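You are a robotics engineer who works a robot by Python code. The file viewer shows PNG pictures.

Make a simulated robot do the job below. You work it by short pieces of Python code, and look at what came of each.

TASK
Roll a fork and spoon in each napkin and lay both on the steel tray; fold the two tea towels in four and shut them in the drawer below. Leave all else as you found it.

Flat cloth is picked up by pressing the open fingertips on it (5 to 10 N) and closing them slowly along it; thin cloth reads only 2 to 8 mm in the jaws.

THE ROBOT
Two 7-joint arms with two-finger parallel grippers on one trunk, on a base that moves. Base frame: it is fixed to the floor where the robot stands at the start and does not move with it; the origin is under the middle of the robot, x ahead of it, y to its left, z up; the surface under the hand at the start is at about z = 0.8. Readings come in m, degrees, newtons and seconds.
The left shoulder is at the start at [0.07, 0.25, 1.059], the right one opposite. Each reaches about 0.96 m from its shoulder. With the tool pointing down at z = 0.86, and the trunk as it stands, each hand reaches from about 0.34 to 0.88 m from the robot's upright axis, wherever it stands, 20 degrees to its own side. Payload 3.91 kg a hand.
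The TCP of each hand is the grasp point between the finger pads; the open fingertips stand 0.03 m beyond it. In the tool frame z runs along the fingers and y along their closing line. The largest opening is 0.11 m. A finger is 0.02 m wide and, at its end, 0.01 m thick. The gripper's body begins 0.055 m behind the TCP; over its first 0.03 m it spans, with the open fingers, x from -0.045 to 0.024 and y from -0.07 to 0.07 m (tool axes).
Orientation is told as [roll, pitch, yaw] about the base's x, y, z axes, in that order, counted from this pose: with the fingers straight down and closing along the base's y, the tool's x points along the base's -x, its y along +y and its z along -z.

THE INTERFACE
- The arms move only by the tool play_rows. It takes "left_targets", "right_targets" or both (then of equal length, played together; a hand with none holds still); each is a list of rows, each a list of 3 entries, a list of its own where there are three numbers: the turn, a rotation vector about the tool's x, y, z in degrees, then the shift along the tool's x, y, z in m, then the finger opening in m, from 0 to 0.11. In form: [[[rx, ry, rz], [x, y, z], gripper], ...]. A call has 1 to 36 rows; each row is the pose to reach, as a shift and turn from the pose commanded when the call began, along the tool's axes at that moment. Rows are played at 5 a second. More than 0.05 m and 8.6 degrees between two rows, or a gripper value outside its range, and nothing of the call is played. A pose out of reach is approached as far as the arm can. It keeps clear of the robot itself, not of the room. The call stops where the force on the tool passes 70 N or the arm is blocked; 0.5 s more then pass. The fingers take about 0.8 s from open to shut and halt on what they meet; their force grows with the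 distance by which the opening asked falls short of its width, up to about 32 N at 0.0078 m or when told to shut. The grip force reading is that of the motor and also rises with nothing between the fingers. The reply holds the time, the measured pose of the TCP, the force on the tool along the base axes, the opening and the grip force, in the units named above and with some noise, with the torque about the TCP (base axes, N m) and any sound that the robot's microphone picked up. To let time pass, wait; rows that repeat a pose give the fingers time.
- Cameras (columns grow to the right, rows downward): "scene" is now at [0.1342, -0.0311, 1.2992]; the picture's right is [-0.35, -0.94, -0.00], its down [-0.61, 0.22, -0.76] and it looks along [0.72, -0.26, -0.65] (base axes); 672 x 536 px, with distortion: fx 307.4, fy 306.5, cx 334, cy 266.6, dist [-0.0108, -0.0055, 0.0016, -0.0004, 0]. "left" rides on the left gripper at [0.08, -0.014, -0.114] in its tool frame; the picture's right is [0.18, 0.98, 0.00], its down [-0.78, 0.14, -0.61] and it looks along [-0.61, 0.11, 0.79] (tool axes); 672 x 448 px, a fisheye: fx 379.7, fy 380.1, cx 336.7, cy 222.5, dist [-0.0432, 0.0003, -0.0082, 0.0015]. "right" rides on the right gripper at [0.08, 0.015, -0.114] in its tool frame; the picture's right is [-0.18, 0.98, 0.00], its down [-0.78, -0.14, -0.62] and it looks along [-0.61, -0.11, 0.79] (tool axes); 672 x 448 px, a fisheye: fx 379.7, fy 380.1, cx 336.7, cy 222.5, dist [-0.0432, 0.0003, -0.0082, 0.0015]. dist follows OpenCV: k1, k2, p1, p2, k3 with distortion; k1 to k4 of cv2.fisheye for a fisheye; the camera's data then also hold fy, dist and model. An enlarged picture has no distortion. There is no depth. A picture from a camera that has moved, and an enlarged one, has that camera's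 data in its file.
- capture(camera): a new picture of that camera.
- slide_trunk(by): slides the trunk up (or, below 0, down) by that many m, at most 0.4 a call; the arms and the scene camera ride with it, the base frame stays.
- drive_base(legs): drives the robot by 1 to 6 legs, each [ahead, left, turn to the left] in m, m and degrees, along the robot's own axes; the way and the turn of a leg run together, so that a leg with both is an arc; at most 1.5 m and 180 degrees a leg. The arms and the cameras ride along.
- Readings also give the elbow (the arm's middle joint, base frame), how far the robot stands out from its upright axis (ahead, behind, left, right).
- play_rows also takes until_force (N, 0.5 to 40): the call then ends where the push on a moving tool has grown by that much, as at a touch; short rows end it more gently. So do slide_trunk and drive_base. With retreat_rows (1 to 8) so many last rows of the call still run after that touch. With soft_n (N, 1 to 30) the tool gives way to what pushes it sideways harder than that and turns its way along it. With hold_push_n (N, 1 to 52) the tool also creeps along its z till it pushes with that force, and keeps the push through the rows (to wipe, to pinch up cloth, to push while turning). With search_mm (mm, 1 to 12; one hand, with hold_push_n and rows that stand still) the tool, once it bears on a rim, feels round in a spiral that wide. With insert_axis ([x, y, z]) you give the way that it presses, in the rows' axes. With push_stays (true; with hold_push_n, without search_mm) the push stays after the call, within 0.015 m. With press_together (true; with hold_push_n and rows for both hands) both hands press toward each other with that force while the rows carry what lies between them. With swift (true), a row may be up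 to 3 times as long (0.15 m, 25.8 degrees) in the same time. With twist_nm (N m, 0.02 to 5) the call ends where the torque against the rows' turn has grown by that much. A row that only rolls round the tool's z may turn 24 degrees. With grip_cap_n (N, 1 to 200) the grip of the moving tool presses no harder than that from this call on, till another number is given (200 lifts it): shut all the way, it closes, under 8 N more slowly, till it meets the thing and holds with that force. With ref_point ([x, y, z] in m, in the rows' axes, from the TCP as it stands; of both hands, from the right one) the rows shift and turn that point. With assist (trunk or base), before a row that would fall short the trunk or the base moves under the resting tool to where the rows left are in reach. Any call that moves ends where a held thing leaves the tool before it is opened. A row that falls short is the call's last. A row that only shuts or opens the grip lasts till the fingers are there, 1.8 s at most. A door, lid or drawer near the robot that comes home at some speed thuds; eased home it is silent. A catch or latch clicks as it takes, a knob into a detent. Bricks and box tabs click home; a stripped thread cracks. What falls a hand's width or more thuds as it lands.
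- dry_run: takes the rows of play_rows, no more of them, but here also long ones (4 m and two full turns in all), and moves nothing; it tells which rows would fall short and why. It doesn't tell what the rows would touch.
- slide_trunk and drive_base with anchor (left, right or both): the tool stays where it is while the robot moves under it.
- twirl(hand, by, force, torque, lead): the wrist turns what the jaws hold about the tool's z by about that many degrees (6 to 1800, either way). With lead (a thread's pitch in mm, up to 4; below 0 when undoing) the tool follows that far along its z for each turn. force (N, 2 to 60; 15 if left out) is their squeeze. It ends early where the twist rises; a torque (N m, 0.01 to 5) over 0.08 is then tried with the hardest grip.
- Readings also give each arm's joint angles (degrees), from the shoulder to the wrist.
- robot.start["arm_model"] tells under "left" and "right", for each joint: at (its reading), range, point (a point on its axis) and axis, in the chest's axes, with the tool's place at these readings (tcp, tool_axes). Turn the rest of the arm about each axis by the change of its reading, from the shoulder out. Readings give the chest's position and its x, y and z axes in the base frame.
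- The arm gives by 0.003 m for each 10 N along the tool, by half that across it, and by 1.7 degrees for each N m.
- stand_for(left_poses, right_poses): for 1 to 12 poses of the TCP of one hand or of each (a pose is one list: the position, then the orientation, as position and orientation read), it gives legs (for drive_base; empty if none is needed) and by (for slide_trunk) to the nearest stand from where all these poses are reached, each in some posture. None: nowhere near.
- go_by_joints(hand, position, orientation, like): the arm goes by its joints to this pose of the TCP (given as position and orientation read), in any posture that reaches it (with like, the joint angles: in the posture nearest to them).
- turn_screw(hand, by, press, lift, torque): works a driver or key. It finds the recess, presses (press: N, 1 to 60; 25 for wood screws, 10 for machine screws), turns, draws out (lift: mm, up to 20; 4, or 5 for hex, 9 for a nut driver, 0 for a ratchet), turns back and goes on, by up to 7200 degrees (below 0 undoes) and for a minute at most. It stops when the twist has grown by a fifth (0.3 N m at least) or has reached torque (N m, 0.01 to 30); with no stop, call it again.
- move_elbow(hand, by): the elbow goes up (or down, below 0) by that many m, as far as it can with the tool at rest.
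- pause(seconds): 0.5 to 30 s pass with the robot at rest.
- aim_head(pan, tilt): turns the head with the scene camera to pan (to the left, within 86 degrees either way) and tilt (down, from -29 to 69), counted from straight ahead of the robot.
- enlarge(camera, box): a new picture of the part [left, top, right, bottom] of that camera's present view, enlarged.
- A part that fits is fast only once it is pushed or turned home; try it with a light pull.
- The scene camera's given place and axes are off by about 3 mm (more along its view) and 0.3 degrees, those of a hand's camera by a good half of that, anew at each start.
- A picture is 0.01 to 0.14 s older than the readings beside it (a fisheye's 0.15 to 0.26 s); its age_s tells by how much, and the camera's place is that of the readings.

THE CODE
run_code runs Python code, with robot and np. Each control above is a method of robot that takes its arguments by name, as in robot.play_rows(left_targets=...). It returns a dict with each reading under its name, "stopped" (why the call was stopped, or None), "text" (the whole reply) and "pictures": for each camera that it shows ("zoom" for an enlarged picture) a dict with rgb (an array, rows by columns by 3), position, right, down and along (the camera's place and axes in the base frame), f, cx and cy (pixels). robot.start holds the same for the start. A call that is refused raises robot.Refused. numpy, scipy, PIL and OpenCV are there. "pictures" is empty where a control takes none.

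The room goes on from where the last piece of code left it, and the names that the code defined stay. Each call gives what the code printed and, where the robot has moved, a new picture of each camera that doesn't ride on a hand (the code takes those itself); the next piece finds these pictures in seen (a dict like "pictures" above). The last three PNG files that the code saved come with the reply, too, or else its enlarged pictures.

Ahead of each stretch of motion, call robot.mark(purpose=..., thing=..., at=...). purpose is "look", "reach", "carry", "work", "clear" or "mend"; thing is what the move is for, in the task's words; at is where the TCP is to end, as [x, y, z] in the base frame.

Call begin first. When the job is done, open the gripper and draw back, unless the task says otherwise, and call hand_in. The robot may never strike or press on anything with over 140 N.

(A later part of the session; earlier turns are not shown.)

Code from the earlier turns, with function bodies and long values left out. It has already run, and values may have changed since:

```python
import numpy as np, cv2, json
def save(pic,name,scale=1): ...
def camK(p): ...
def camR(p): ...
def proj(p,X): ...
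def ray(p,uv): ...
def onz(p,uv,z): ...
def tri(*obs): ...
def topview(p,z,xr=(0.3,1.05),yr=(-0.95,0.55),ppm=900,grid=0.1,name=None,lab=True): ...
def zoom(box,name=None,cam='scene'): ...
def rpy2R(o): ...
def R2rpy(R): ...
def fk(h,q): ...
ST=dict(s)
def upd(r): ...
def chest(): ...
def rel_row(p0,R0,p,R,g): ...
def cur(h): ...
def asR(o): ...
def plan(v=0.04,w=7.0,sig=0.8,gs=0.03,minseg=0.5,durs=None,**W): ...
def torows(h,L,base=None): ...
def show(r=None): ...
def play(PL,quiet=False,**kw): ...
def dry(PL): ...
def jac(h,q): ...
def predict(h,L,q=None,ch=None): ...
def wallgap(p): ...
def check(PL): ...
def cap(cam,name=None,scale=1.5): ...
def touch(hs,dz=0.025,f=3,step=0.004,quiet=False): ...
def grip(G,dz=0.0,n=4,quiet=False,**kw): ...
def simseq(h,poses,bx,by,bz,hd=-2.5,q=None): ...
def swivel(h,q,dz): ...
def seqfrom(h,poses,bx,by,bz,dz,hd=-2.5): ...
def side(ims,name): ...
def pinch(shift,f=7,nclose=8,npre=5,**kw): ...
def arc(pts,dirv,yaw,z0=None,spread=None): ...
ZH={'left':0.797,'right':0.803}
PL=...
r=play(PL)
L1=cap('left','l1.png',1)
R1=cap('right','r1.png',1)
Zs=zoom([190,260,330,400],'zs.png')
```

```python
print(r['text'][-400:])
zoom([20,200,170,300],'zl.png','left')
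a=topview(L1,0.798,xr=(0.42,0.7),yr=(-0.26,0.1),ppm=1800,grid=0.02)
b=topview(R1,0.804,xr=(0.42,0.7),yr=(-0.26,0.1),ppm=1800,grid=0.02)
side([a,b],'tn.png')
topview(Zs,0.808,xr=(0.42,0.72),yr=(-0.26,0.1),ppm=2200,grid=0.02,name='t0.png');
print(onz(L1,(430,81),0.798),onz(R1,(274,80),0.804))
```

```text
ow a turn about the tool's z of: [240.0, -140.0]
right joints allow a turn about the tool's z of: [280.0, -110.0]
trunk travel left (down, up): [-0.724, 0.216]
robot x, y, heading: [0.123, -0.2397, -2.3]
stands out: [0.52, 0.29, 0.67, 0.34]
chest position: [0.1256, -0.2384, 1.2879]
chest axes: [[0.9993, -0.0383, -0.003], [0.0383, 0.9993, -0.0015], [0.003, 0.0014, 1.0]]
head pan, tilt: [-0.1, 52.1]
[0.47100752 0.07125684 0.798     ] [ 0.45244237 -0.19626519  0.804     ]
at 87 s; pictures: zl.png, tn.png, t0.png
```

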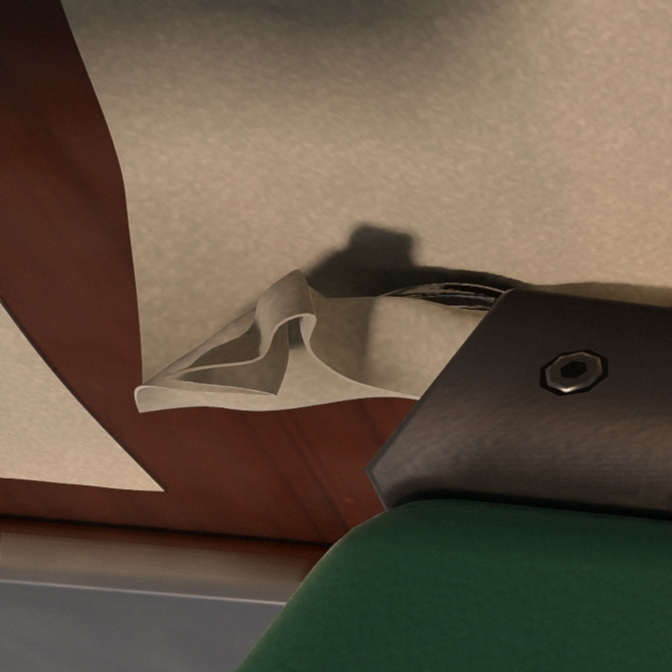

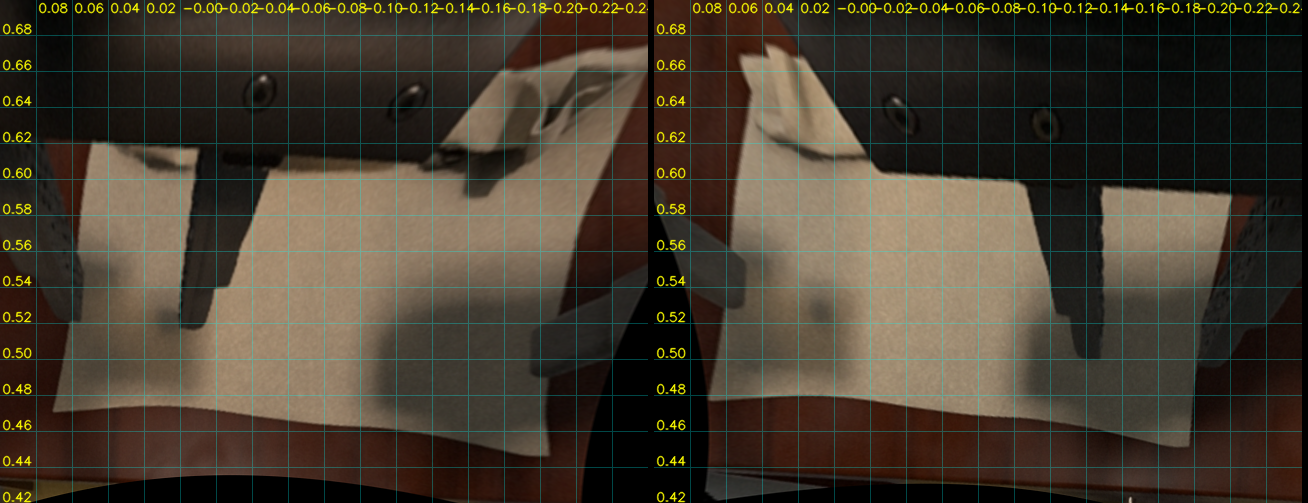

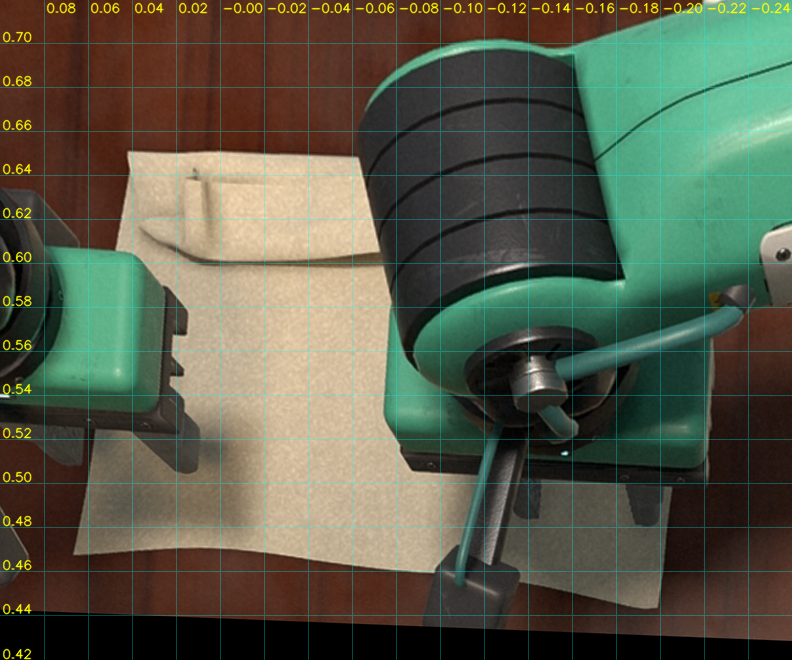

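```python
def trace(PL,step=2):
    for h,L in PL.items():
        res=predict(h,L)
        for i in list(range(0,len(L),step))+[len(L)-1]:
            print(h,i,L[i][0].round(3),R2rpy(L[i][1]).round(0),'q',res[i][0].round(0),'elb',res[i][1].round(2),'gap',wallgap(res[i][1]))
for p0 in(-40,):
    PL=plan(left=[([0.484,0.04,0.80],[0,p0,-3.7],0.04),([0.49,0.024,0.85],[0,p0+10,-3.7],0),([0.60,0.015,0.93],[0,0,-3.7],0),([0.70,0.01,0.87],[0,35,-3.7],0),([0.735,0.006,0.825],[0,45,-3.7],0)],
        right=[([0.466,-0.168,0.805],[0,p0,-3.7],0.04),([0.474,-0.152,0.855],[0,p0+10,-3.7],0),([0.585,-0.16,0.935],[0,0,-3.7],0),([0.685,-0.166,0.875],[0,35,-3.7],0),([0.72,-0.17,0.83],[0,45,-3.7],0)])
    trace(PL);print(dry(PL))
```

```text
left 0 [0.5   0.025 0.848] [-0. -2. -4.] q [ 22.  60. -54. 130.  49. -87.  58.] elb [0.31 0.34 1.09] gap 0.094
left 2 [0.495 0.029 0.835] [ -0. -12.  -4.] q [ 16.  63. -56. 133.  35. -78.  62.] elb [0.28 0.36 1.1 ] gap 0.083
left 4 [0.49  0.034 0.818] [ -0. -25.  -4.] q [  7.  66. -57. 135.  12. -68.  71.] elb [0.25 0.37 1.11] gap 0.075
left 6 [0.486 0.036 0.812] [  0. -36.  -4.] q [ -0.  66. -58. 134.  -7. -63.  79.] elb [0.22 0.37 1.11] gap 0.074
left 8 [0.503 0.025 0.855] [ -0. -27.  -4.] q [  9.  66. -56. 138.  15. -72.  70.] elb [0.26 0.37 1.11] gap 0.075
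left 10 [0.55  0.019 0.894] [  0. -14.  -4.] q [ 25.  60. -51. 133.  44. -86.  59.] elb [0.32 0.34 1.1 ] gap 0.094
left 12 [0.598 0.015 0.92 ] [ 0.  0. -4.] q [  37.   52.  -49.  119.   61. -100.   52.] elb [0.38 0.31 1.09] gap 0.127
left 14 [0.639 0.013 0.906] [ 0. 14. -4.] q [  43.   44.  -51.  102.   69. -108.   45.] elb [0.43 0.27 1.08] gap 0.168
left 16 [0.679 0.011 0.882] [-0. 27. -4.] q [  49.   35.  -55.   80.   72. -115.   37.] elb [0.47 0.21 1.07] gap 0.219
left 18 [0.718 0.008 0.846] [ 0. 40. -4.] q [  55.   23.  -60.   51.   71. -118.   24.] elb [0.52 0.14 1.08] gap 0.294
left 20 [0.735 0.006 0.825] [-0. 45. -4.] q [  60.   14.  -63.   30.   69. -117.   13.] elb [0.55 0.08 1.1 ] gap 0.353
left 20 [0.735 0.006 0.825] [-0. 45. -4.] q [  60.   14.  -63.   30.   69. -117.   13.] elb [0.55 0.08 1.1 ] gap 0.353
right 0 [ 0.485 -0.171  0.849] [-0. -1. -4.] q [  67.    7. -103.  107. -118.   83.  -73.] elb [ 0.55 -0.53  1.13] gap 0.389
right 2 [ 0.48  -0.17   0.837] [ -0. -12.  -4.] q [  66.    4. -109.  110. -130.   86.  -65.] elb [ 0.55 -0.51  1.12] gap 0.405
right 4 [ 0.473 -0.169  0.822] [ -0. -25.  -4.] q [  65.   -0. -116.  112. -145.   92.  -55.] elb [ 0.54 -0.48  1.11] gap 0.434
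right 6 [ 0.469 -0.166  0.817] [ -0. -36.  -4.] q [  63.   -4. -122.  111. -154.   99.  -49.] elb [ 0.53 -0.46  1.1 ] gap 0.463
right 8 [ 0.487 -0.155  0.86 ] [ -0. -27.  -4.] q [  67.   -2. -112.  113. -142.   95.  -56.] elb [ 0.55 -0.47  1.13] gap 0.445
right 10 [ 0.535 -0.156  0.899] [  0. -14.  -4.] q [  71.    4. -101.  108. -125.   89.  -70.] elb [ 0.56 -0.51  1.16] gap 0.407
right 12 [ 0.583 -0.16   0.925] [ 0.  0. -4.] q [  73.    6.  -93.   97. -107.   87.  -87.] elb [ 0.56 -0.53  1.17] gap 0.391
right 14 [ 0.624 -0.162  0.911] [ 0. 14. -4.] q [  71.    5.  -90.   81.  -95.   89. -102.] elb [ 0.56 -0.52  1.16] gap 0.403
right 16 [ 0.664 -0.165  0.887] [-0. 27. -4.] q [  69.   -2.  -87.   57.  -86.   95. -119.] elb [ 0.56 -0.47  1.14] gap 0.448
right 18 [ 0.703 -0.168  0.851] [ 0. 40. -4.] q [  68.  -27.  -88.   -2.  -83.  105. -153.] elb [ 0.52 -0.33  1.15] gap 0.586
right 20 [ 0.72 -0.17  0.83] [-0. 45. -4.] q [  65.  -57.  -99.  -69.  -81.  117. -189.] elb [ 0.53 -0.36  1.14] gap 0.555
right 20 [ 0.72 -0.17  0.83] [-0. 45. -4.] q [  65.  -57.  -99.  -69.  -81.  117. -189.] elb [ 0.53 -0.36  1.14] gap 0.555
right hand would fall short: row 19, 20, 21 (row 19: the arm is stretched; short by 0.006 m and 1.0 degrees; the last pose is in reach with the trunk moved by -0.2 m; with assist the robot looks for a place from which the rows are in reach)
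at 87 s; pictures: scene
```

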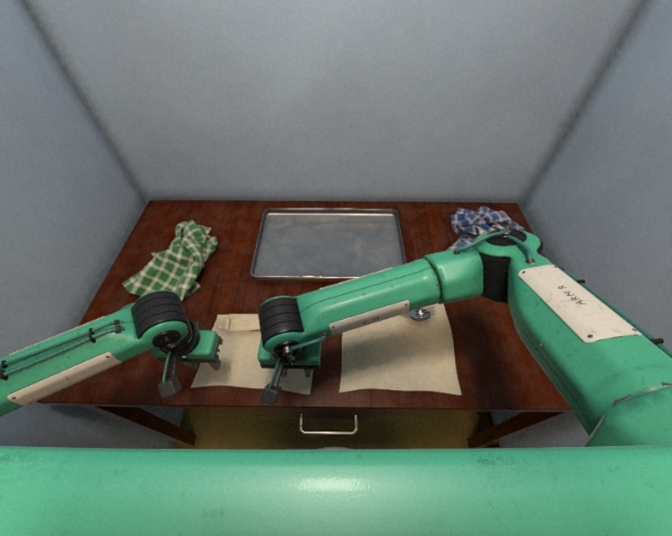

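```python
r=upd(robot.move_elbow(hand='left',by=-0.10));show(r)
robot.mark(purpose='reach',thing='napkin',at=[0.465,0.04,0.825])
PL=plan(left=[([0.480,0.040,0.818],[0,-35,-3.7],0.04)],right=[([0.463,-0.167,0.824],[0,-35,-3.7],0.04)],v=0.02,w=7,sig=0.6)
check(PL)
r=play(PL)
L1=cap('left','l1.png',1);R1=cap('right','r1.png',1)
a=topview(L1,0.798,xr=(0.42,0.58),yr=(-0.04,0.12),ppm=3500,grid=0.02)
b=topview(R1,0.804,xr=(0.42,0.58),yr=(-0.24,-0.08),ppm=3500,grid=0.02)
side([a,b],'tn.png')
```

```text
stopped: None | t 88.4
left tip [0.5001 0.0239 0.8501] rpy [-0.2, -0.4, -4.2] F [0.3, 0.2, 0.6] open 0.0387 gf 0.1 
    q [1.8, 44.7, -25.9, 129.5, 41.3, -103.2, 42.9] elbow [0.2389, 0.281, 0.999]
right tip [ 0.4851 -0.1713  0.8501] rpy [-0.2, 0.0, -3.6] F [0.0, 0.2, -0.3] open 0.0397 gf 0.2 
    q [65.8, 6.7, -102.3, 107.1, -117.6, 83.8, -74.0] elbow [0.544, -0.5338, 1.121]
base [0.123, -0.2397, -2.3] chest [0.1252, -0.239, 1.2883] out [0.51, 0.29, 0.61, 0.34]
left 7 rows; end q [-29.  50. -22. 135.  -1. -61.  52.] elbow [0.1   0.313 1.047] min wall gap (centre) 0.131 err 0.0001
right 7 rows; end q [  63.   -4. -121.  112. -153.  100.  -49.] elbow [ 0.534 -0.458  1.101] min wall gap (centre) 0.388 err 0.0
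every row is in reach
stopped: None | t 90.1
left tip [0.4803 0.0398 0.8183] rpy [0.2, -34.8, -3.8] F [0.4, -0.1, 0.6] open 0.0387 gf 0.1 
    q [-29.2, 50.1, -21.8, 135.8, -1.0, -61.6, 52.6] elbow [0.101, 0.313, 1.0502]
right tip [ 0.4636 -0.1667  0.8244] rpy [0.0, -35.1, -3.8] F [-0.2, 0.2, 0.0] open 0.0397 gf 0.0 
    q [66.1, -6.2, -123.1, 112.3, -150.4, 98.4, -46.0] elbow [0.5421, -0.447, 1.118]
base [0.123, -0.2397, -2.3] chest [0.1244, -0.2385, 1.2879] out [0.51, 0.29, 0.64, 0.31]
{"left joints allow a turn about the tool's z of": [270.0, -140.0], "right joints allow a turn about the tool's z of": [230.0, -140.0]}
at 90 s; pictures: scene, l1.png, r1.png, tn.png
```

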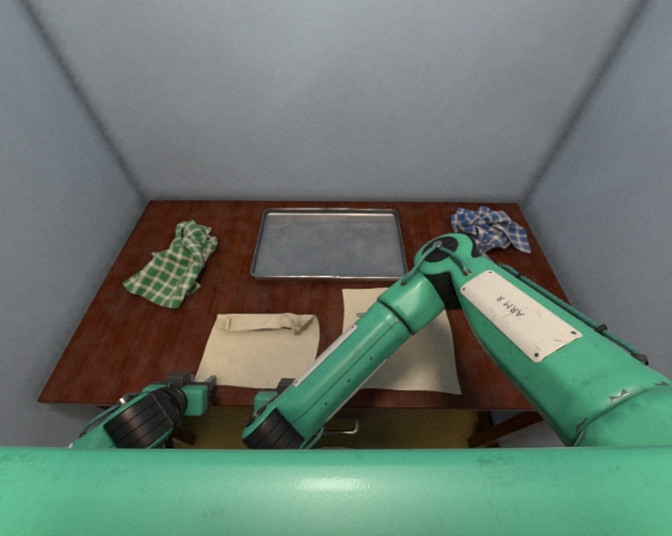

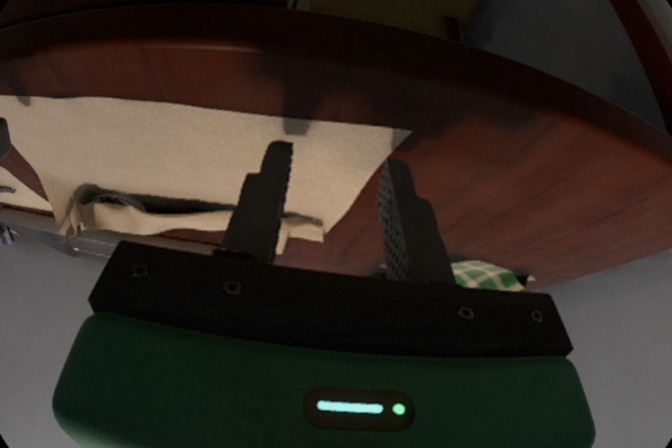

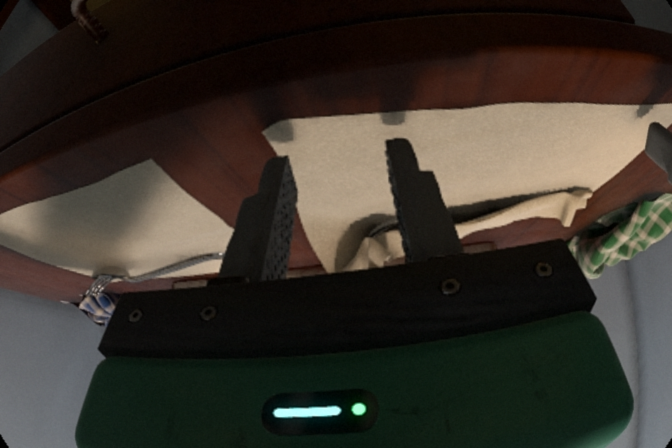

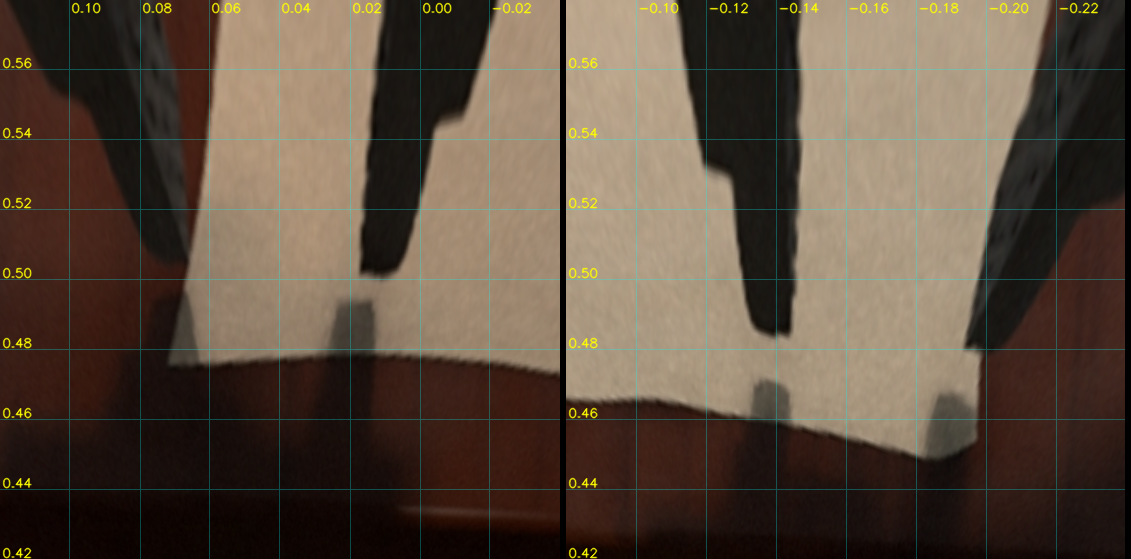

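```python
PL=plan(left=[([0.494,0.039,0.806],[0,-35,-3.7],0.04)],right=[([0.475,-0.168,0.812],[0,-35,-3.7],0.04)],v=0.012,sig=0.5)
r=play(PL,quiet=True)
ax=(cur('left')[1].T@np.array([0,0,-1.])).tolist()
try:
    r=pinch({'left':[-0.001,-0.016,0],'right':[0.001,0.016,0]},insert_axis=ax)
except robot.Refused as e:
    print('refused',e)
    r=pinch({'left':[-0.001,-0.016,0],'right':[0.001,0.016,0]})
L1=cap('left','l1.png',1);R1=cap('right','r1.png',1)
Zs=zoom([180,290,340,410],'zs.png')
```

```text
stopped: None | t 94.7
left tip [0.493  0.0246 0.8057] rpy [0.3, -35.1, -3.3] F [-1.2, 1.3, 8.0] open 0.0019 gf 31.6 
    q [-25.4, 46.0, -24.5, 133.1, -2.3, -63.0, 50.8] elbow [0.107, 0.2921, 1.024]
right tip [ 0.4753 -0.1523  0.8086] rpy [-0.1, -34.9, -3.6] F [0.7, -0.7, 4.6] open 0.007 gf 7.2 
    q [65.5, -7.5, -123.4, 107.7, -150.2, 95.3, -47.5] elbow [0.5388, -0.4382, 1.1151]
base [0.123, -0.2397, -2.3] chest [0.1238, -0.2386, 1.2881] out [0.51, 0.29, 0.62, 0.32]
{'left_mean force': [0.01, 1.33, 6.52], 'right_mean force': [-0.11, -1.25, 6.6], "left joints allow a turn about the tool's z of": [290.0, -130.0], "right joints allow a turn about the tool's z of": [230.0, -140.0]}
at 95 s; pictures: scene, l1.png, r1.png, zs.png
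```

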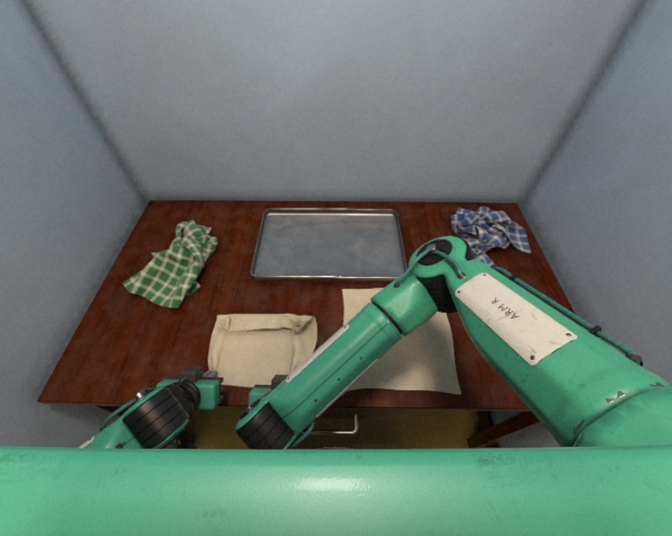

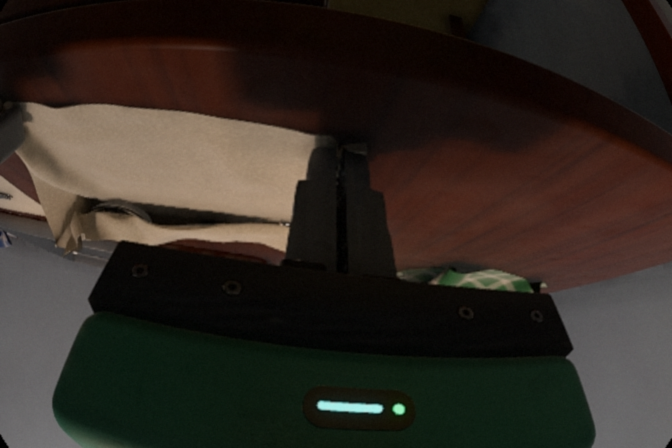

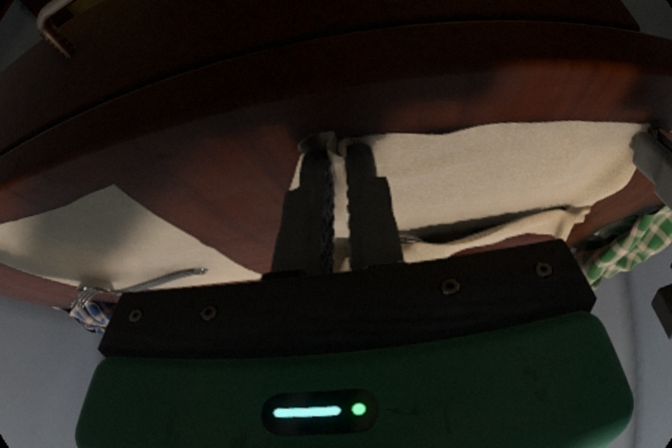

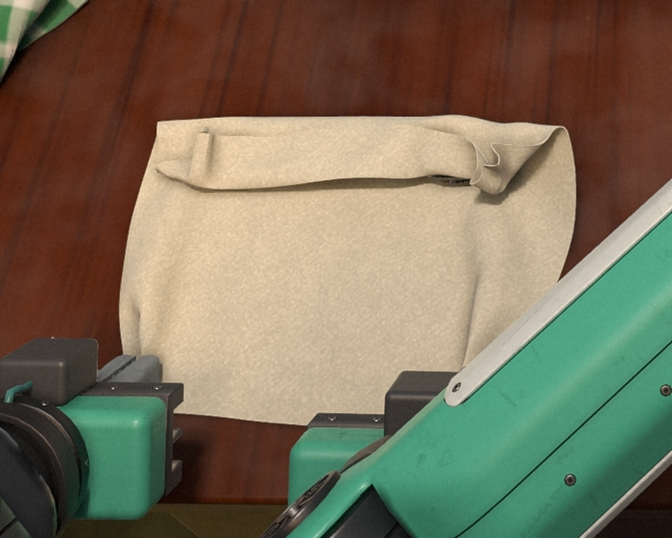

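```python
zoom([280,110,400,200],'zl.png','left');zoom([270,105,400,200],'zr.png','right');zoom([195,345,245,395],'zs2.png')
```

```text
at 95 s; pictures: zl.png, zr.png, zs2.png
```

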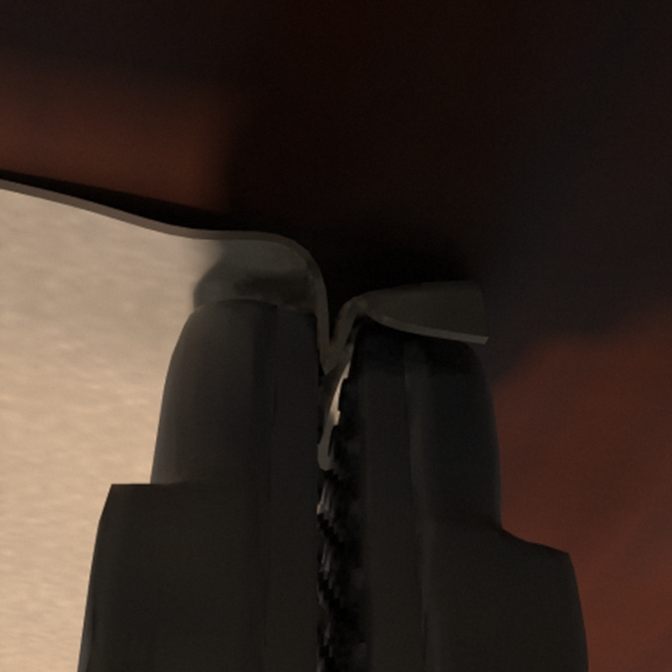

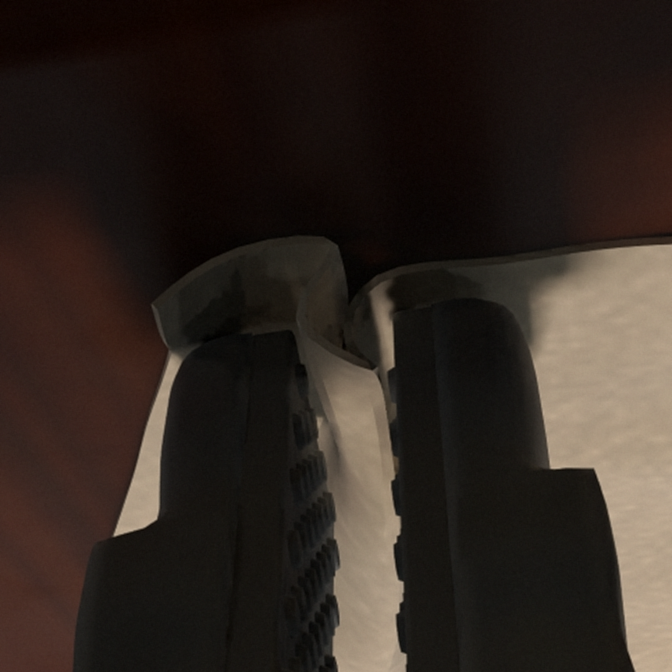

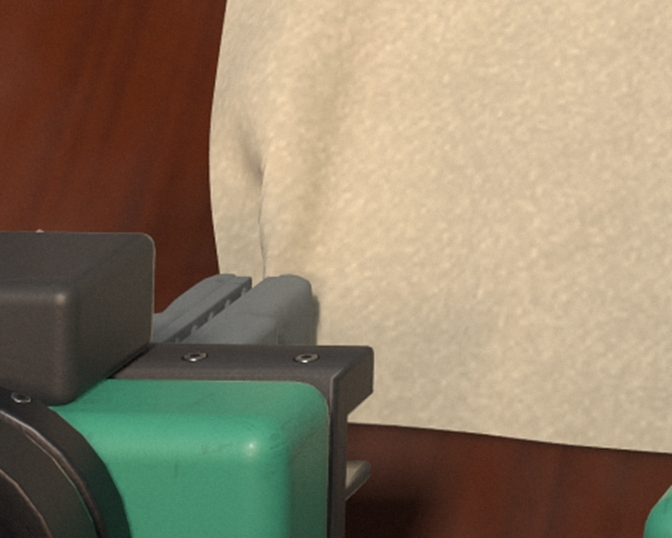

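```python
robot.mark(purpose='work',thing='napkin',at=[0.72,0.012,0.845])
ZH={'left':0.799,'right':0.803}
PL=plan(**arc([(0.008,0.03,-31),(0.045,0.072,-18),(0.105,0.098,2),(0.155,0.085,22),(0.188,0.055,36),(0.203,0.032,42)],[0.998,-0.065,0],-3.7,ZH),v=0.022,w=6,sig=0.7)
check(PL)
r=play(PL)
L1=cap('left','l1.png',1);R1=cap('right','r1.png',1)
Zs=zoom([190,250,340,370],'zs.png')
```

```text
left 17 rows; end q [  46.   19.  -40.   53.   52. -127.   20.] elbow [0.491 0.113 1.033] min wall gap (centre) 0.145 err 0.0
right 17 rows; end q [  65.  -22.  -92.    9.  -78.  104. -147.] elbow [ 0.51  -0.317  1.14 ] min wall gap (centre) 0.395 err 0.0028
every row is in reach
stopped: None | t 99.3
left tip [0.6948 0.0105 0.8282] rpy [-0.5, 42.1, -4.2] F [0.6, -0.1, 0.9] open 0.0016 gf 32.0 
    q [55.9, 26.5, -68.7, 55.5, 80.5, -114.6, 26.6] elbow [0.5148, 0.1571, 1.0891]
right tip [ 0.6806 -0.1646  0.8325] rpy [0.3, 41.6, -3.4] F [0.1, 0.7, -0.7] open 0.007 gf 7.0 
    q [65.6, -20.1, -92.3, 12.9, -77.3, 102.9, -144.8] elbow [0.5232, -0.349, 1.1361]
base [0.123, -0.2397, -2.3] chest [0.1278, -0.2386, 1.2884] out [0.78, 0.29, 0.49, 0.32]
{"left joints allow a turn about the tool's z of": [190.0, -140.0], "right joints allow a turn about the tool's z of": [10.0, -20.0]}
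at 99 s; pictures: scene, l1.png, r1.png, zs.png
```

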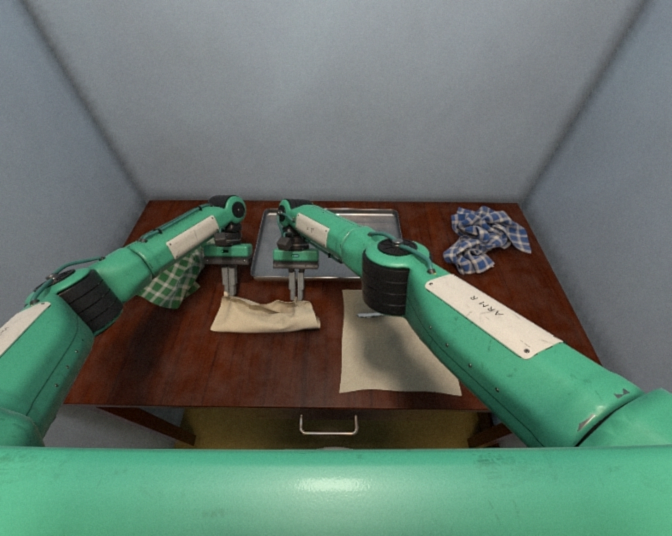

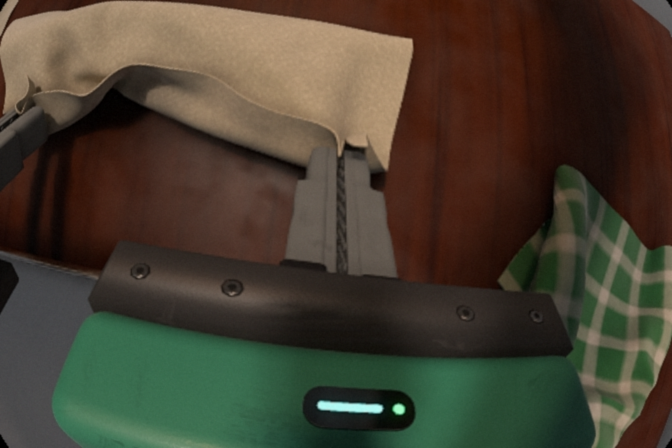

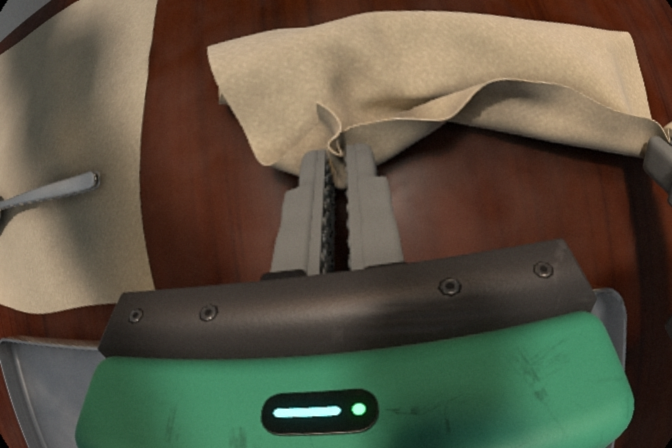

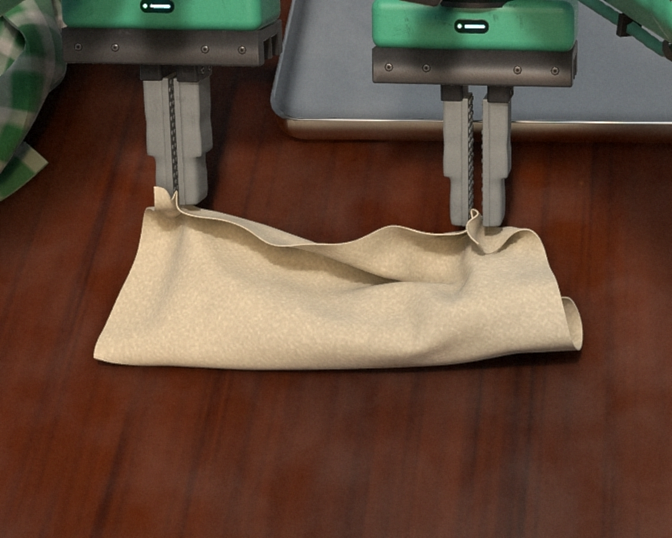

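```python
a=topview(L1,0.805,xr=(0.54,0.76),yr=(-0.24,0.1),ppm=1900,grid=0.02)
b=topview(R1,0.809,xr=(0.54,0.76),yr=(-0.26,0.08),ppm=1900,grid=0.02)
side([a,b],'tn.png')
topview(Zs,0.805,xr=(0.54,0.78),yr=(-0.26,0.1),ppm=2600,grid=0.02,name='t0.png');
print(tri((Zs,(94,357)),(L1,(413,39))),tri((Zs,(581,349)),(R1,(207,46))))
print(tri((Zs,(395,226)),(R1,(478,87))),tri((Zs,(290,246)),(R1,(560,85))))
```

```text
(array([0.6098, 0.0511, 0.8066]), array([0.0006, 0.0006])) (array([ 0.5944, -0.2224,  0.8252]), array([0.0009, 0.0009]))
(array([ 0.664 , -0.1109,  0.8531]), array([0.01, 0.01])) (array([ 0.6616, -0.0553,  0.8377]), array([0.0044, 0.0044]))
at 99 s; pictures: tn.png, t0.png
```

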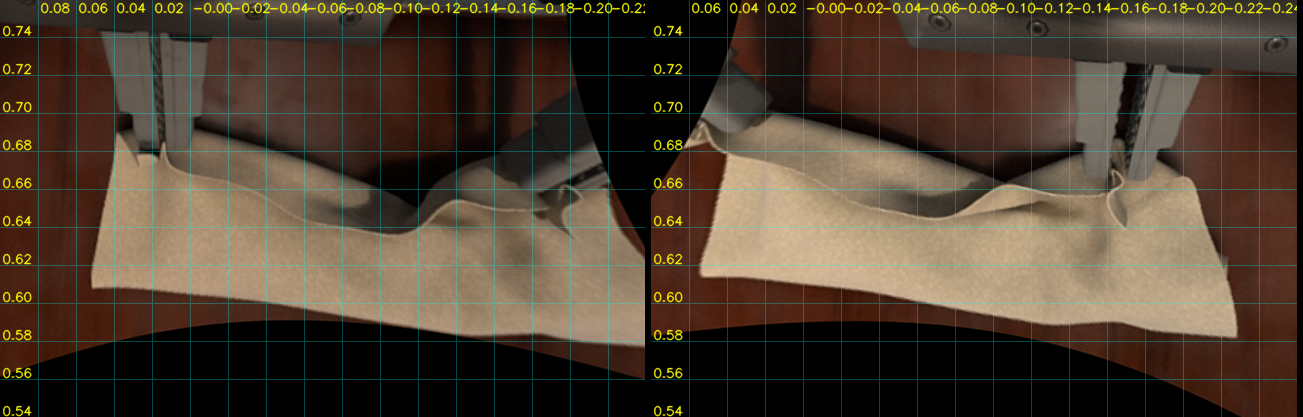

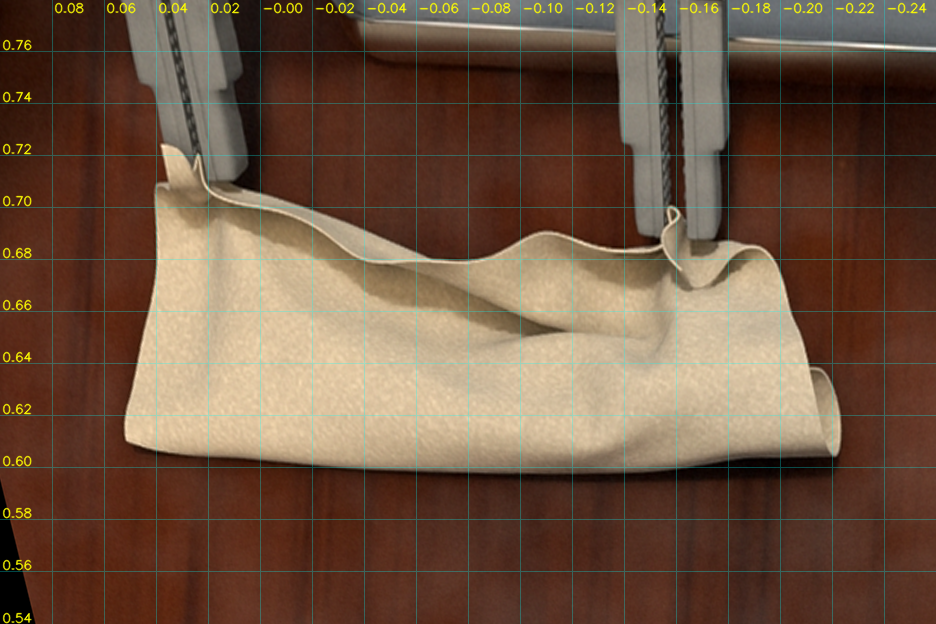

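```python
PL=plan(left=[([0.712,0.013,0.826],[0,46,-3.7],0),([0.722,0.014,0.812],[0,48,-3.7],0)],right=[([0.692,-0.168,0.832],[0,36,-3.7],0),([0.699,-0.17,0.818],[0,34,-3.7],0)],v=0.008,sig=0.5)
d=dry(PL);print(d)
if 'every row' in d:
    r=play(PL)
    L1=cap('left','l1.png',1);R1=cap('right','r1.png',1)
    Zs=zoom([190,250,340,370],'zs.png')
```

```text
every row is in reach
stopped: None | t 102.0
left tip [0.7229 0.0134 0.8123] rpy [0.5, 47.7, -3.5] F [0.7, -0.1, 1.1] open 0.0016 gf 32.1 
    q [62.0, 16.3, -80.1, 31.3, 85.1, -114.2, 14.4] elbow [0.5498, 0.0871, 1.1079]
right tip [ 0.6955 -0.1723  0.8187] rpy [-0.1, 34.2, -3.9] F [0.1, 0.5, -0.3] open 0.0067 gf 7.0 
    q [66.2, -13.9, -93.5, 25.7, -79.6, 95.7, -138.7] elbow [0.537, -0.3907, 1.1332]
base [0.123, -0.2397, -2.3] chest [0.1279, -0.2391, 1.2879] out [0.82, 0.29, 0.41, 0.32]
{"left joints allow a turn about the tool's z of": [180.0, -160.0], "right joints allow a turn about the tool's z of": [310.0, -30.0]}
at 102 s; pictures: scene, l1.png, r1.png, zs.png
```

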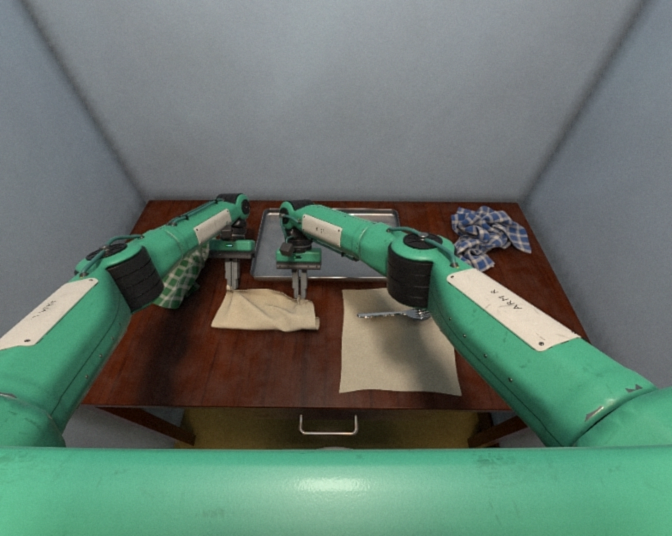

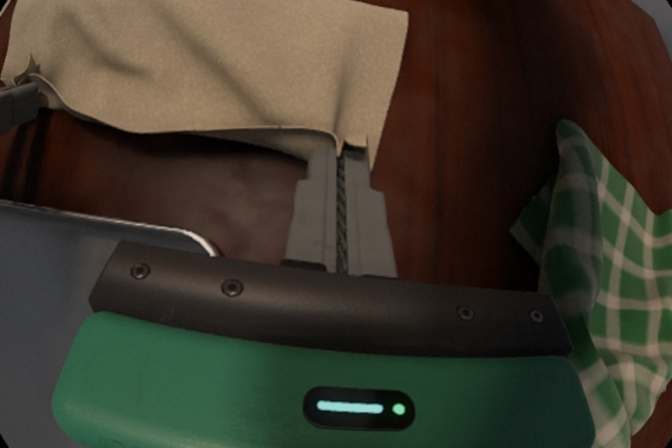

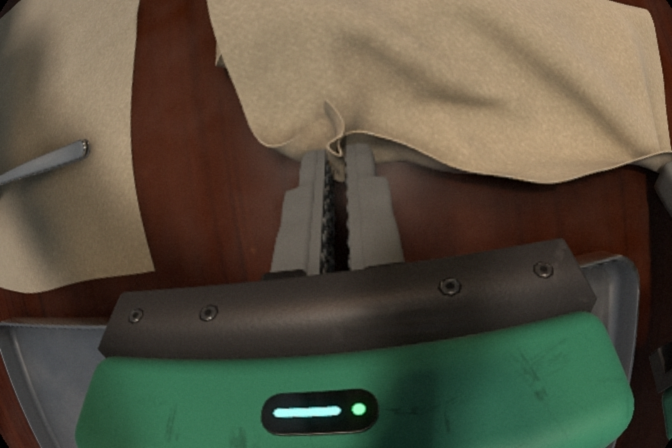

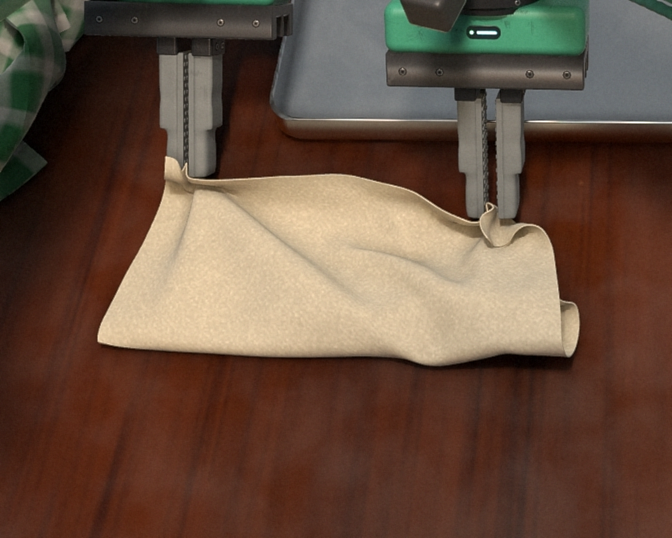

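```python
robot.mark(purpose='clear',thing='napkin',at=[0.72,-0.31,0.88])
r=grip({'left':0.024,'right':0.024},n=3,quiet=True);print(r['time'])
PL=plan(left=[([0.732,0.013,0.845],[0,36,-3.7],0.03),([0.735,-0.04,0.885],[0,15,-3.7],0.04),([0.72,-0.27,0.875],[0,0,-3.7],0.04),([0.712,-0.312,0.835],[0,0,-3.7],0.04)],
        right=[([0.708,-0.172,0.855],[0,24,-3.7],0.03),([0.715,-0.24,0.89],[0,8,-3.7],0.04),([0.705,-0.48,0.875],[0,0,-3.7],0.04),([0.70,-0.526,0.835],[0,0,-3.7],0.04)],v=0.04,sig=0.7)
check(PL)
r=play(PL)
Zs=zoom([190,250,340,370],'zs.png')
L1=cap('left');R1=cap('right')
a=topview(L1,0.799,xr=(0.62,0.78),yr=(-0.4,-0.24),ppm=3500,grid=0.02)
b=topview(R1,0.804,xr=(0.62,0.78),yr=(-0.61,-0.45),ppm=3500,grid=0.02)
side([a,b],'tn.png')
```

```text
102.9
left 15 rows; end q [ 60.   6. -81.  72.  60. -86.  64.] elbow [0.553 0.021 1.092] min wall gap (centre) 0.232 err 0.0001
right 15 rows; end q [  74.   45. -102.   91. -103.   67. -128.] elbow [ 0.46  -0.767  1.201] min wall gap (centre) 0.148 err 0.0001
every row is in reach
stopped: None | t 107.1
left tip [ 0.7123 -0.3121  0.8342] rpy [0.2, 0.2, -3.7] F [0.5, 0.1, 0.7] open 0.0397 gf 0.0 
    q [59.9, 6.8, -80.7, 73.3, 59.7, -86.3, 63.5] elbow [0.5493, 0.022, 1.091]
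right tip [ 0.6994 -0.5252  0.8332] rpy [0.1, -0.2, -3.6] F [-0.2, 0.0, -0.7] open 0.0397 gf 0.1 
    q [73.2, 44.6, -101.0, 92.2, -104.1, 67.7, -126.9] elbow [0.4571, -0.7701, 1.1991]
base [0.123, -0.2397, -2.3] chest [0.1274, -0.2418, 1.2886] out [0.65, 0.29, 0.35, 0.6]
{"left joints allow a turn about the tool's z of": [240.0, -130.0], "right joints allow a turn about the tool's z of": [340.0, -40.0]}
at 107 s; pictures: scene, zs.png, tn.png
```

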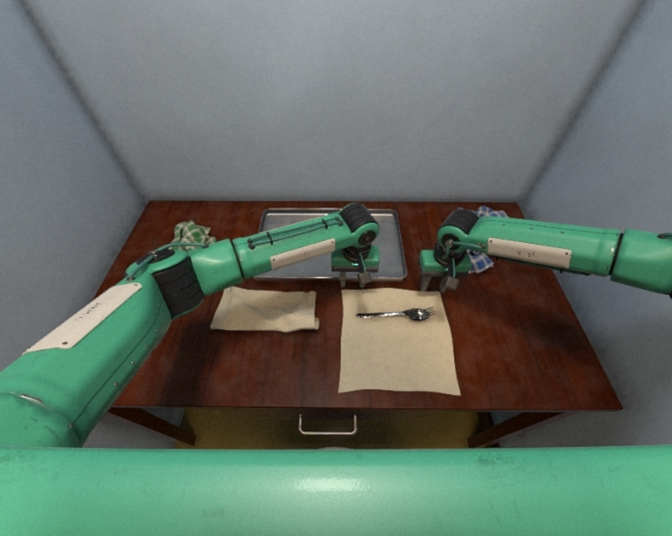

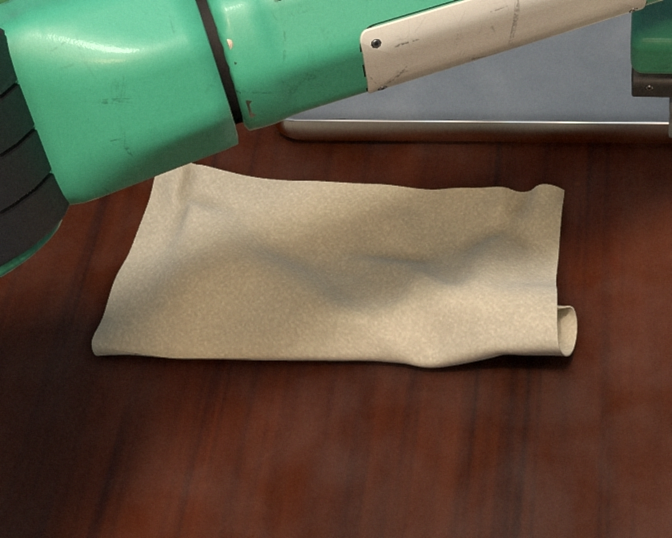

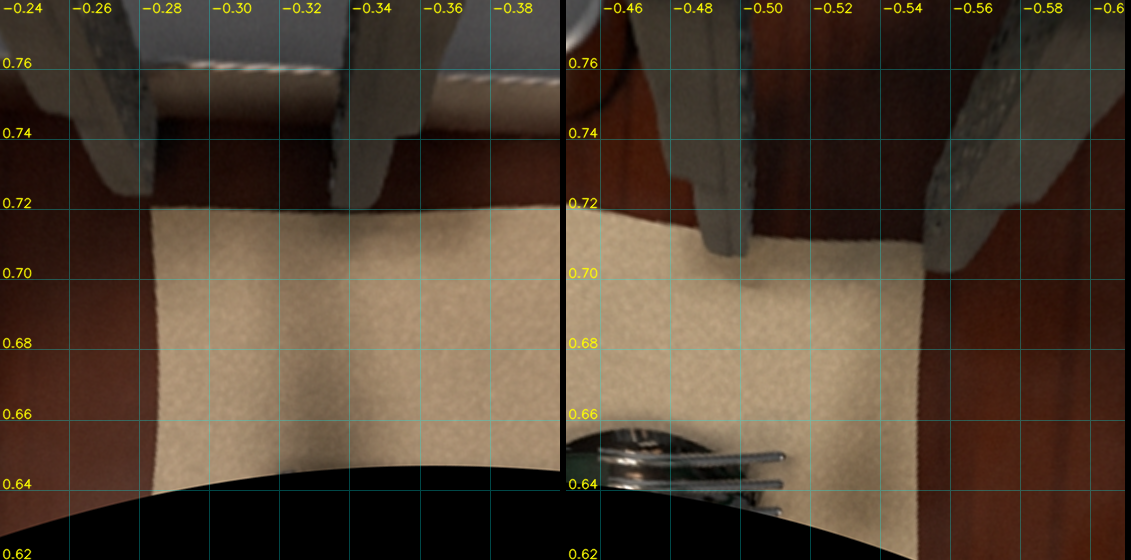

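```python
c,_=chest()
SEQ=[([0.70,-0.524,0.81],[0,22,-3.7]),([0.65,-0.505,0.86],[0,-15,-3.7]),([0.59,-0.50,0.83],[0,-45,-3.7]),([0.56,-0.5,0.86],[0,-40,-3.7]),([0.458,-0.505,0.81],[0,-35,-3.7]),([0.56,-0.5,0.9],[0,0,-3.7]),([0.70,-0.51,0.82],[0,46,-3.7])]
for dz in(0.0,-0.12,-0.2,0.12):
    q=swivel('right',ST['right_joint angles'],dz);print(dz,q.round(0))
    simseq('right',SEQ,c[0],c[1],c[2],-2.3,q)
SEQL=[([0.712,-0.312,0.805],[0,22,-3.7]),([0.66,-0.325,0.85],[0,-15,-3.7]),([0.60,-0.32,0.82],[0,-45,-3.7]),([0.57,-0.31,0.86],[0,-40,-3.7]),([0.47,-0.295,0.805],[0,-35,-3.7]),([0.575,-0.315,0.9],[0,0,-3.7]),([0.705,-0.325,0.812],[0,36,-3.7])]
simseq('left',SEQL,c[0],c[1],c[2],-2.3)
```

```text
0.0 [  73.   45. -101.   92. -104.   68. -127.]
   right [ 0.7   -0.524  0.81 ] [0, 22, -3.7] q [  70.   33. -100.   68.  -85.   83. -144.] elb [ 0.5  -0.71  1.17] gap 0.147 err 0.0
   right [ 0.65  -0.505  0.86 ] [0, -15, -3.7] q [  72.   51. -103.  112. -127.   65. -107.] elb [ 0.42 -0.8   1.21] gap 0.111 err 0.0
   right [ 0.59 -0.5   0.83] [0, -45, -3.7] q [  54.   55. -107.  125. -185.   70.  -77.] elb [ 0.37 -0.82  1.14] gap 0.092 err 0.0
   right [ 0.56 -0.5   0.86] [0, -40, -3.7] q [  57.   58. -107.  132. -177.   73.  -81.] elb [ 0.36 -0.83  1.16] gap 0.08 err 0.0
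   right [ 0.458 -0.505  0.81 ] [0, -35, -3.7] q [  47.   60. -113.  135. -188.   75.  -75.] elb [ 0.32 -0.84  1.14] gap 0.072 err 0.0
   right [ 0.56 -0.5   0.9 ] [0, 0, -3.7] q [  74.   55. -101.  121. -110.   75. -109.] elb [ 0.4  -0.82  1.22] gap 0.07 err 0.0
   right [ 0.7  -0.51  0.82] [0, 46, -3.7] q [  68.   17. -100.   36.  -73.  106. -160.] elb [ 0.54 -0.6   1.14] gap 0.099 err 0.0
-0.12 [  46.   42.  -62.   92. -122.   87. -135.]
   right [ 0.7   -0.524  0.81 ] [0, 22, -3.7] q [  51.   31.  -63.   68. -110.  100. -147.] elb [ 0.46 -0.69  1.08] gap 0.162 err 0.0
   right [ 0.65  -0.505  0.86 ] [0, -15, -3.7] q [  40.   49.  -62.  112. -136.   82. -122.] elb [ 0.36 -0.79  1.08] gap 0.122 err 0.0
   right [ 0.59 -0.5   0.83] [0, -45, -3.7] q [  20.   54.  -67.  125. -186.   68.  -99.] elb [ 0.26 -0.81  1.06] gap 0.096 err 0.0
   right [ 0.56 -0.5   0.86] [0, -40, -3.7] q [  22.   57.  -67.  132. -179.   74. -102.] elb [ 0.26 -0.82  1.08] gap 0.083 err 0.0
   right [ 0.458 -0.505  0.81 ] [0, -35, -3.7] q [  10.   61.  -72.  135. -189.   72.  -94.] elb [ 0.21 -0.84  1.08] gap 0.069 err 0.0
   right [ 0.56 -0.5   0.9 ] [0, 0, -3.7] q [  40.   52.  -59.  121. -120.   95. -119.] elb [ 0.35 -0.8   1.1 ] gap 0.069 err 0.0
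   right [ 0.7  -0.51  0.82] [0, 46, -3.7] q [  58.   16.  -67.   36. -103.  116. -159.] elb [ 0.52 -0.6   1.09] gap 0.114 err 0.0
-0.2 [  32.   31.  -37.   92. -137.  100. -146.]
   right [ 0.7   -0.524  0.81 ] [0, 22, -3.7] q [  41.   23.  -40.   68. -130.  112. -153.] elb [ 0.43 -0.65  1.02] gap 0.215 err 0.0
   right [ 0.65  -0.505  0.86 ] [0, -15, -3.7] q [  22.   37.  -36.  112. -147.   94. -137.] elb [ 0.31 -0.73  0.99] gap 0.18 err 0.0
   right [ 0.59 -0.5   0.83] [0, -45, -3.7] q [  -3.   43.  -38.  125. -187.   65. -122.] elb [ 0.18 -0.76  0.99] gap 0.148 err 0.0
   right [ 0.56 -0.5   0.86] [0, -40, -3.7] q [  -3.   45.  -37.  132. -180.   74. -123.] elb [ 0.18 -0.77  1.  ] gap 0.133 err 0.0
   right [ 0.458 -0.505  0.81 ] [0, -35, -3.7] q [ -17.   50.  -39.  135. -189.   69. -116.] elb [ 0.11 -0.79  1.03] gap 0.111 err 0.0
   right [ 0.56 -0.5   0.9 ] [0, 0, -3.7] q [  21.   38.  -33.  121. -133.  112. -131.] elb [ 0.3  -0.74  1.  ] gap 0.111 err 0.0
   right [ 0.7  -0.51  0.82] [0, 46, -3.7] q [  53.   12.  -46.   36. -125.  122. -162.] elb [ 0.5  -0.58  1.06] gap 0.179 err 0.0
0.12 [  97.   34. -139.   92.  -84.   45. -125.]
   right [ 0.7   -0.524  0.81 ] [0, 22, -3.7] q [  86.   27. -131.   68.  -61.   68. -149.] elb [ 0.54 -0.68  1.25] gap 0.202 err 0.0
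   right [ 0.65  -0.505  0.86 ] [0, -15, -3.7] q [ 102.   37. -144.  112. -121.   42.  -88.] elb [ 0.5  -0.74  1.34] gap 0.18 err 0.0
   right [ 0.59 -0.5   0.83] [0, -45, -3.7] q [  80.   44. -139.  125. -183.   72.  -55.] elb [ 0.46 -0.77  1.22] gap 0.141 err 0.0
   right [ 0.56 -0.5   0.86] [0, -40, -3.7] q [  84.   47. -140.  132. -177.   72.  -58.] elb [ 0.45 -0.79  1.25] gap 0.127 err 0.0
   right [ 0.458 -0.505  0.81 ] [0, -35, -3.7] q [  73.   47. -145.  135. -187.   78.  -53.] elb [ 0.43 -0.79  1.19] gap 0.124 err 0.0
   right [ 0.56 -0.5   0.9 ] [0, 0, -3.7] q [ 108.   41. -144.  121. -100.   47. -101.] elb [ 0.47 -0.76  1.37] gap 0.121 err 0.0
   right [ 0.7  -0.51  0.82] [0, 46, -3.7] q [  75.   13. -129.   36.  -47.   99. -164.] elb [ 0.56 -0.59  1.18] gap 0.165 err 0.0
   left [ 0.712 -0.312  0.805] [0, 22, -3.7] q [ 60.  -4. -77.  44.  74. -94.  45.] elb [ 0.55 -0.05  1.09] gap 0.411 err 0.0
   left [ 0.66  -0.325  0.85 ] [0, -15, -3.7] q [ 58.  10. -86.  92.  44. -86.  80.] elb [0.54 0.04 1.08] gap 0.384 err 0.0
   left [ 0.6  -0.32  0.82] [0, -45, -3.7] q [  51.   11. -103.  104.    4.  -91.  102.] elb [0.51 0.05 1.04] gap 0.376 err 0.0
   left [ 0.57 -0.31  0.86] [0, -40, -3.7] q [  53.   12. -100.  113.   10.  -97.  100.] elb [0.52 0.06 1.05] gap 0.371 err 0.0
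   left [ 0.47  -0.295  0.805] [0, -35, -3.7] q [  44.   12. -107.  116.    6. -101.  106.] elb [0.48 0.06 1.  ] gap 0.371 err 0.0
   left [ 0.575 -0.315  0.9  ] [0, 0, -3.7] q [  55.   11.  -78.  101.   57. -100.   82.] elb [0.53 0.05 1.07] gap 0.365 err 0.0
   left [ 0.705 -0.325  0.812] [0, 36, -3.7] q [  63.  -17.  -73.   15.   77. -102.   31.] elb [ 0.53 -0.18  1.14] gap 0.382 err 0.006
at 107 s; pictures: none, as the robot has not moved
```

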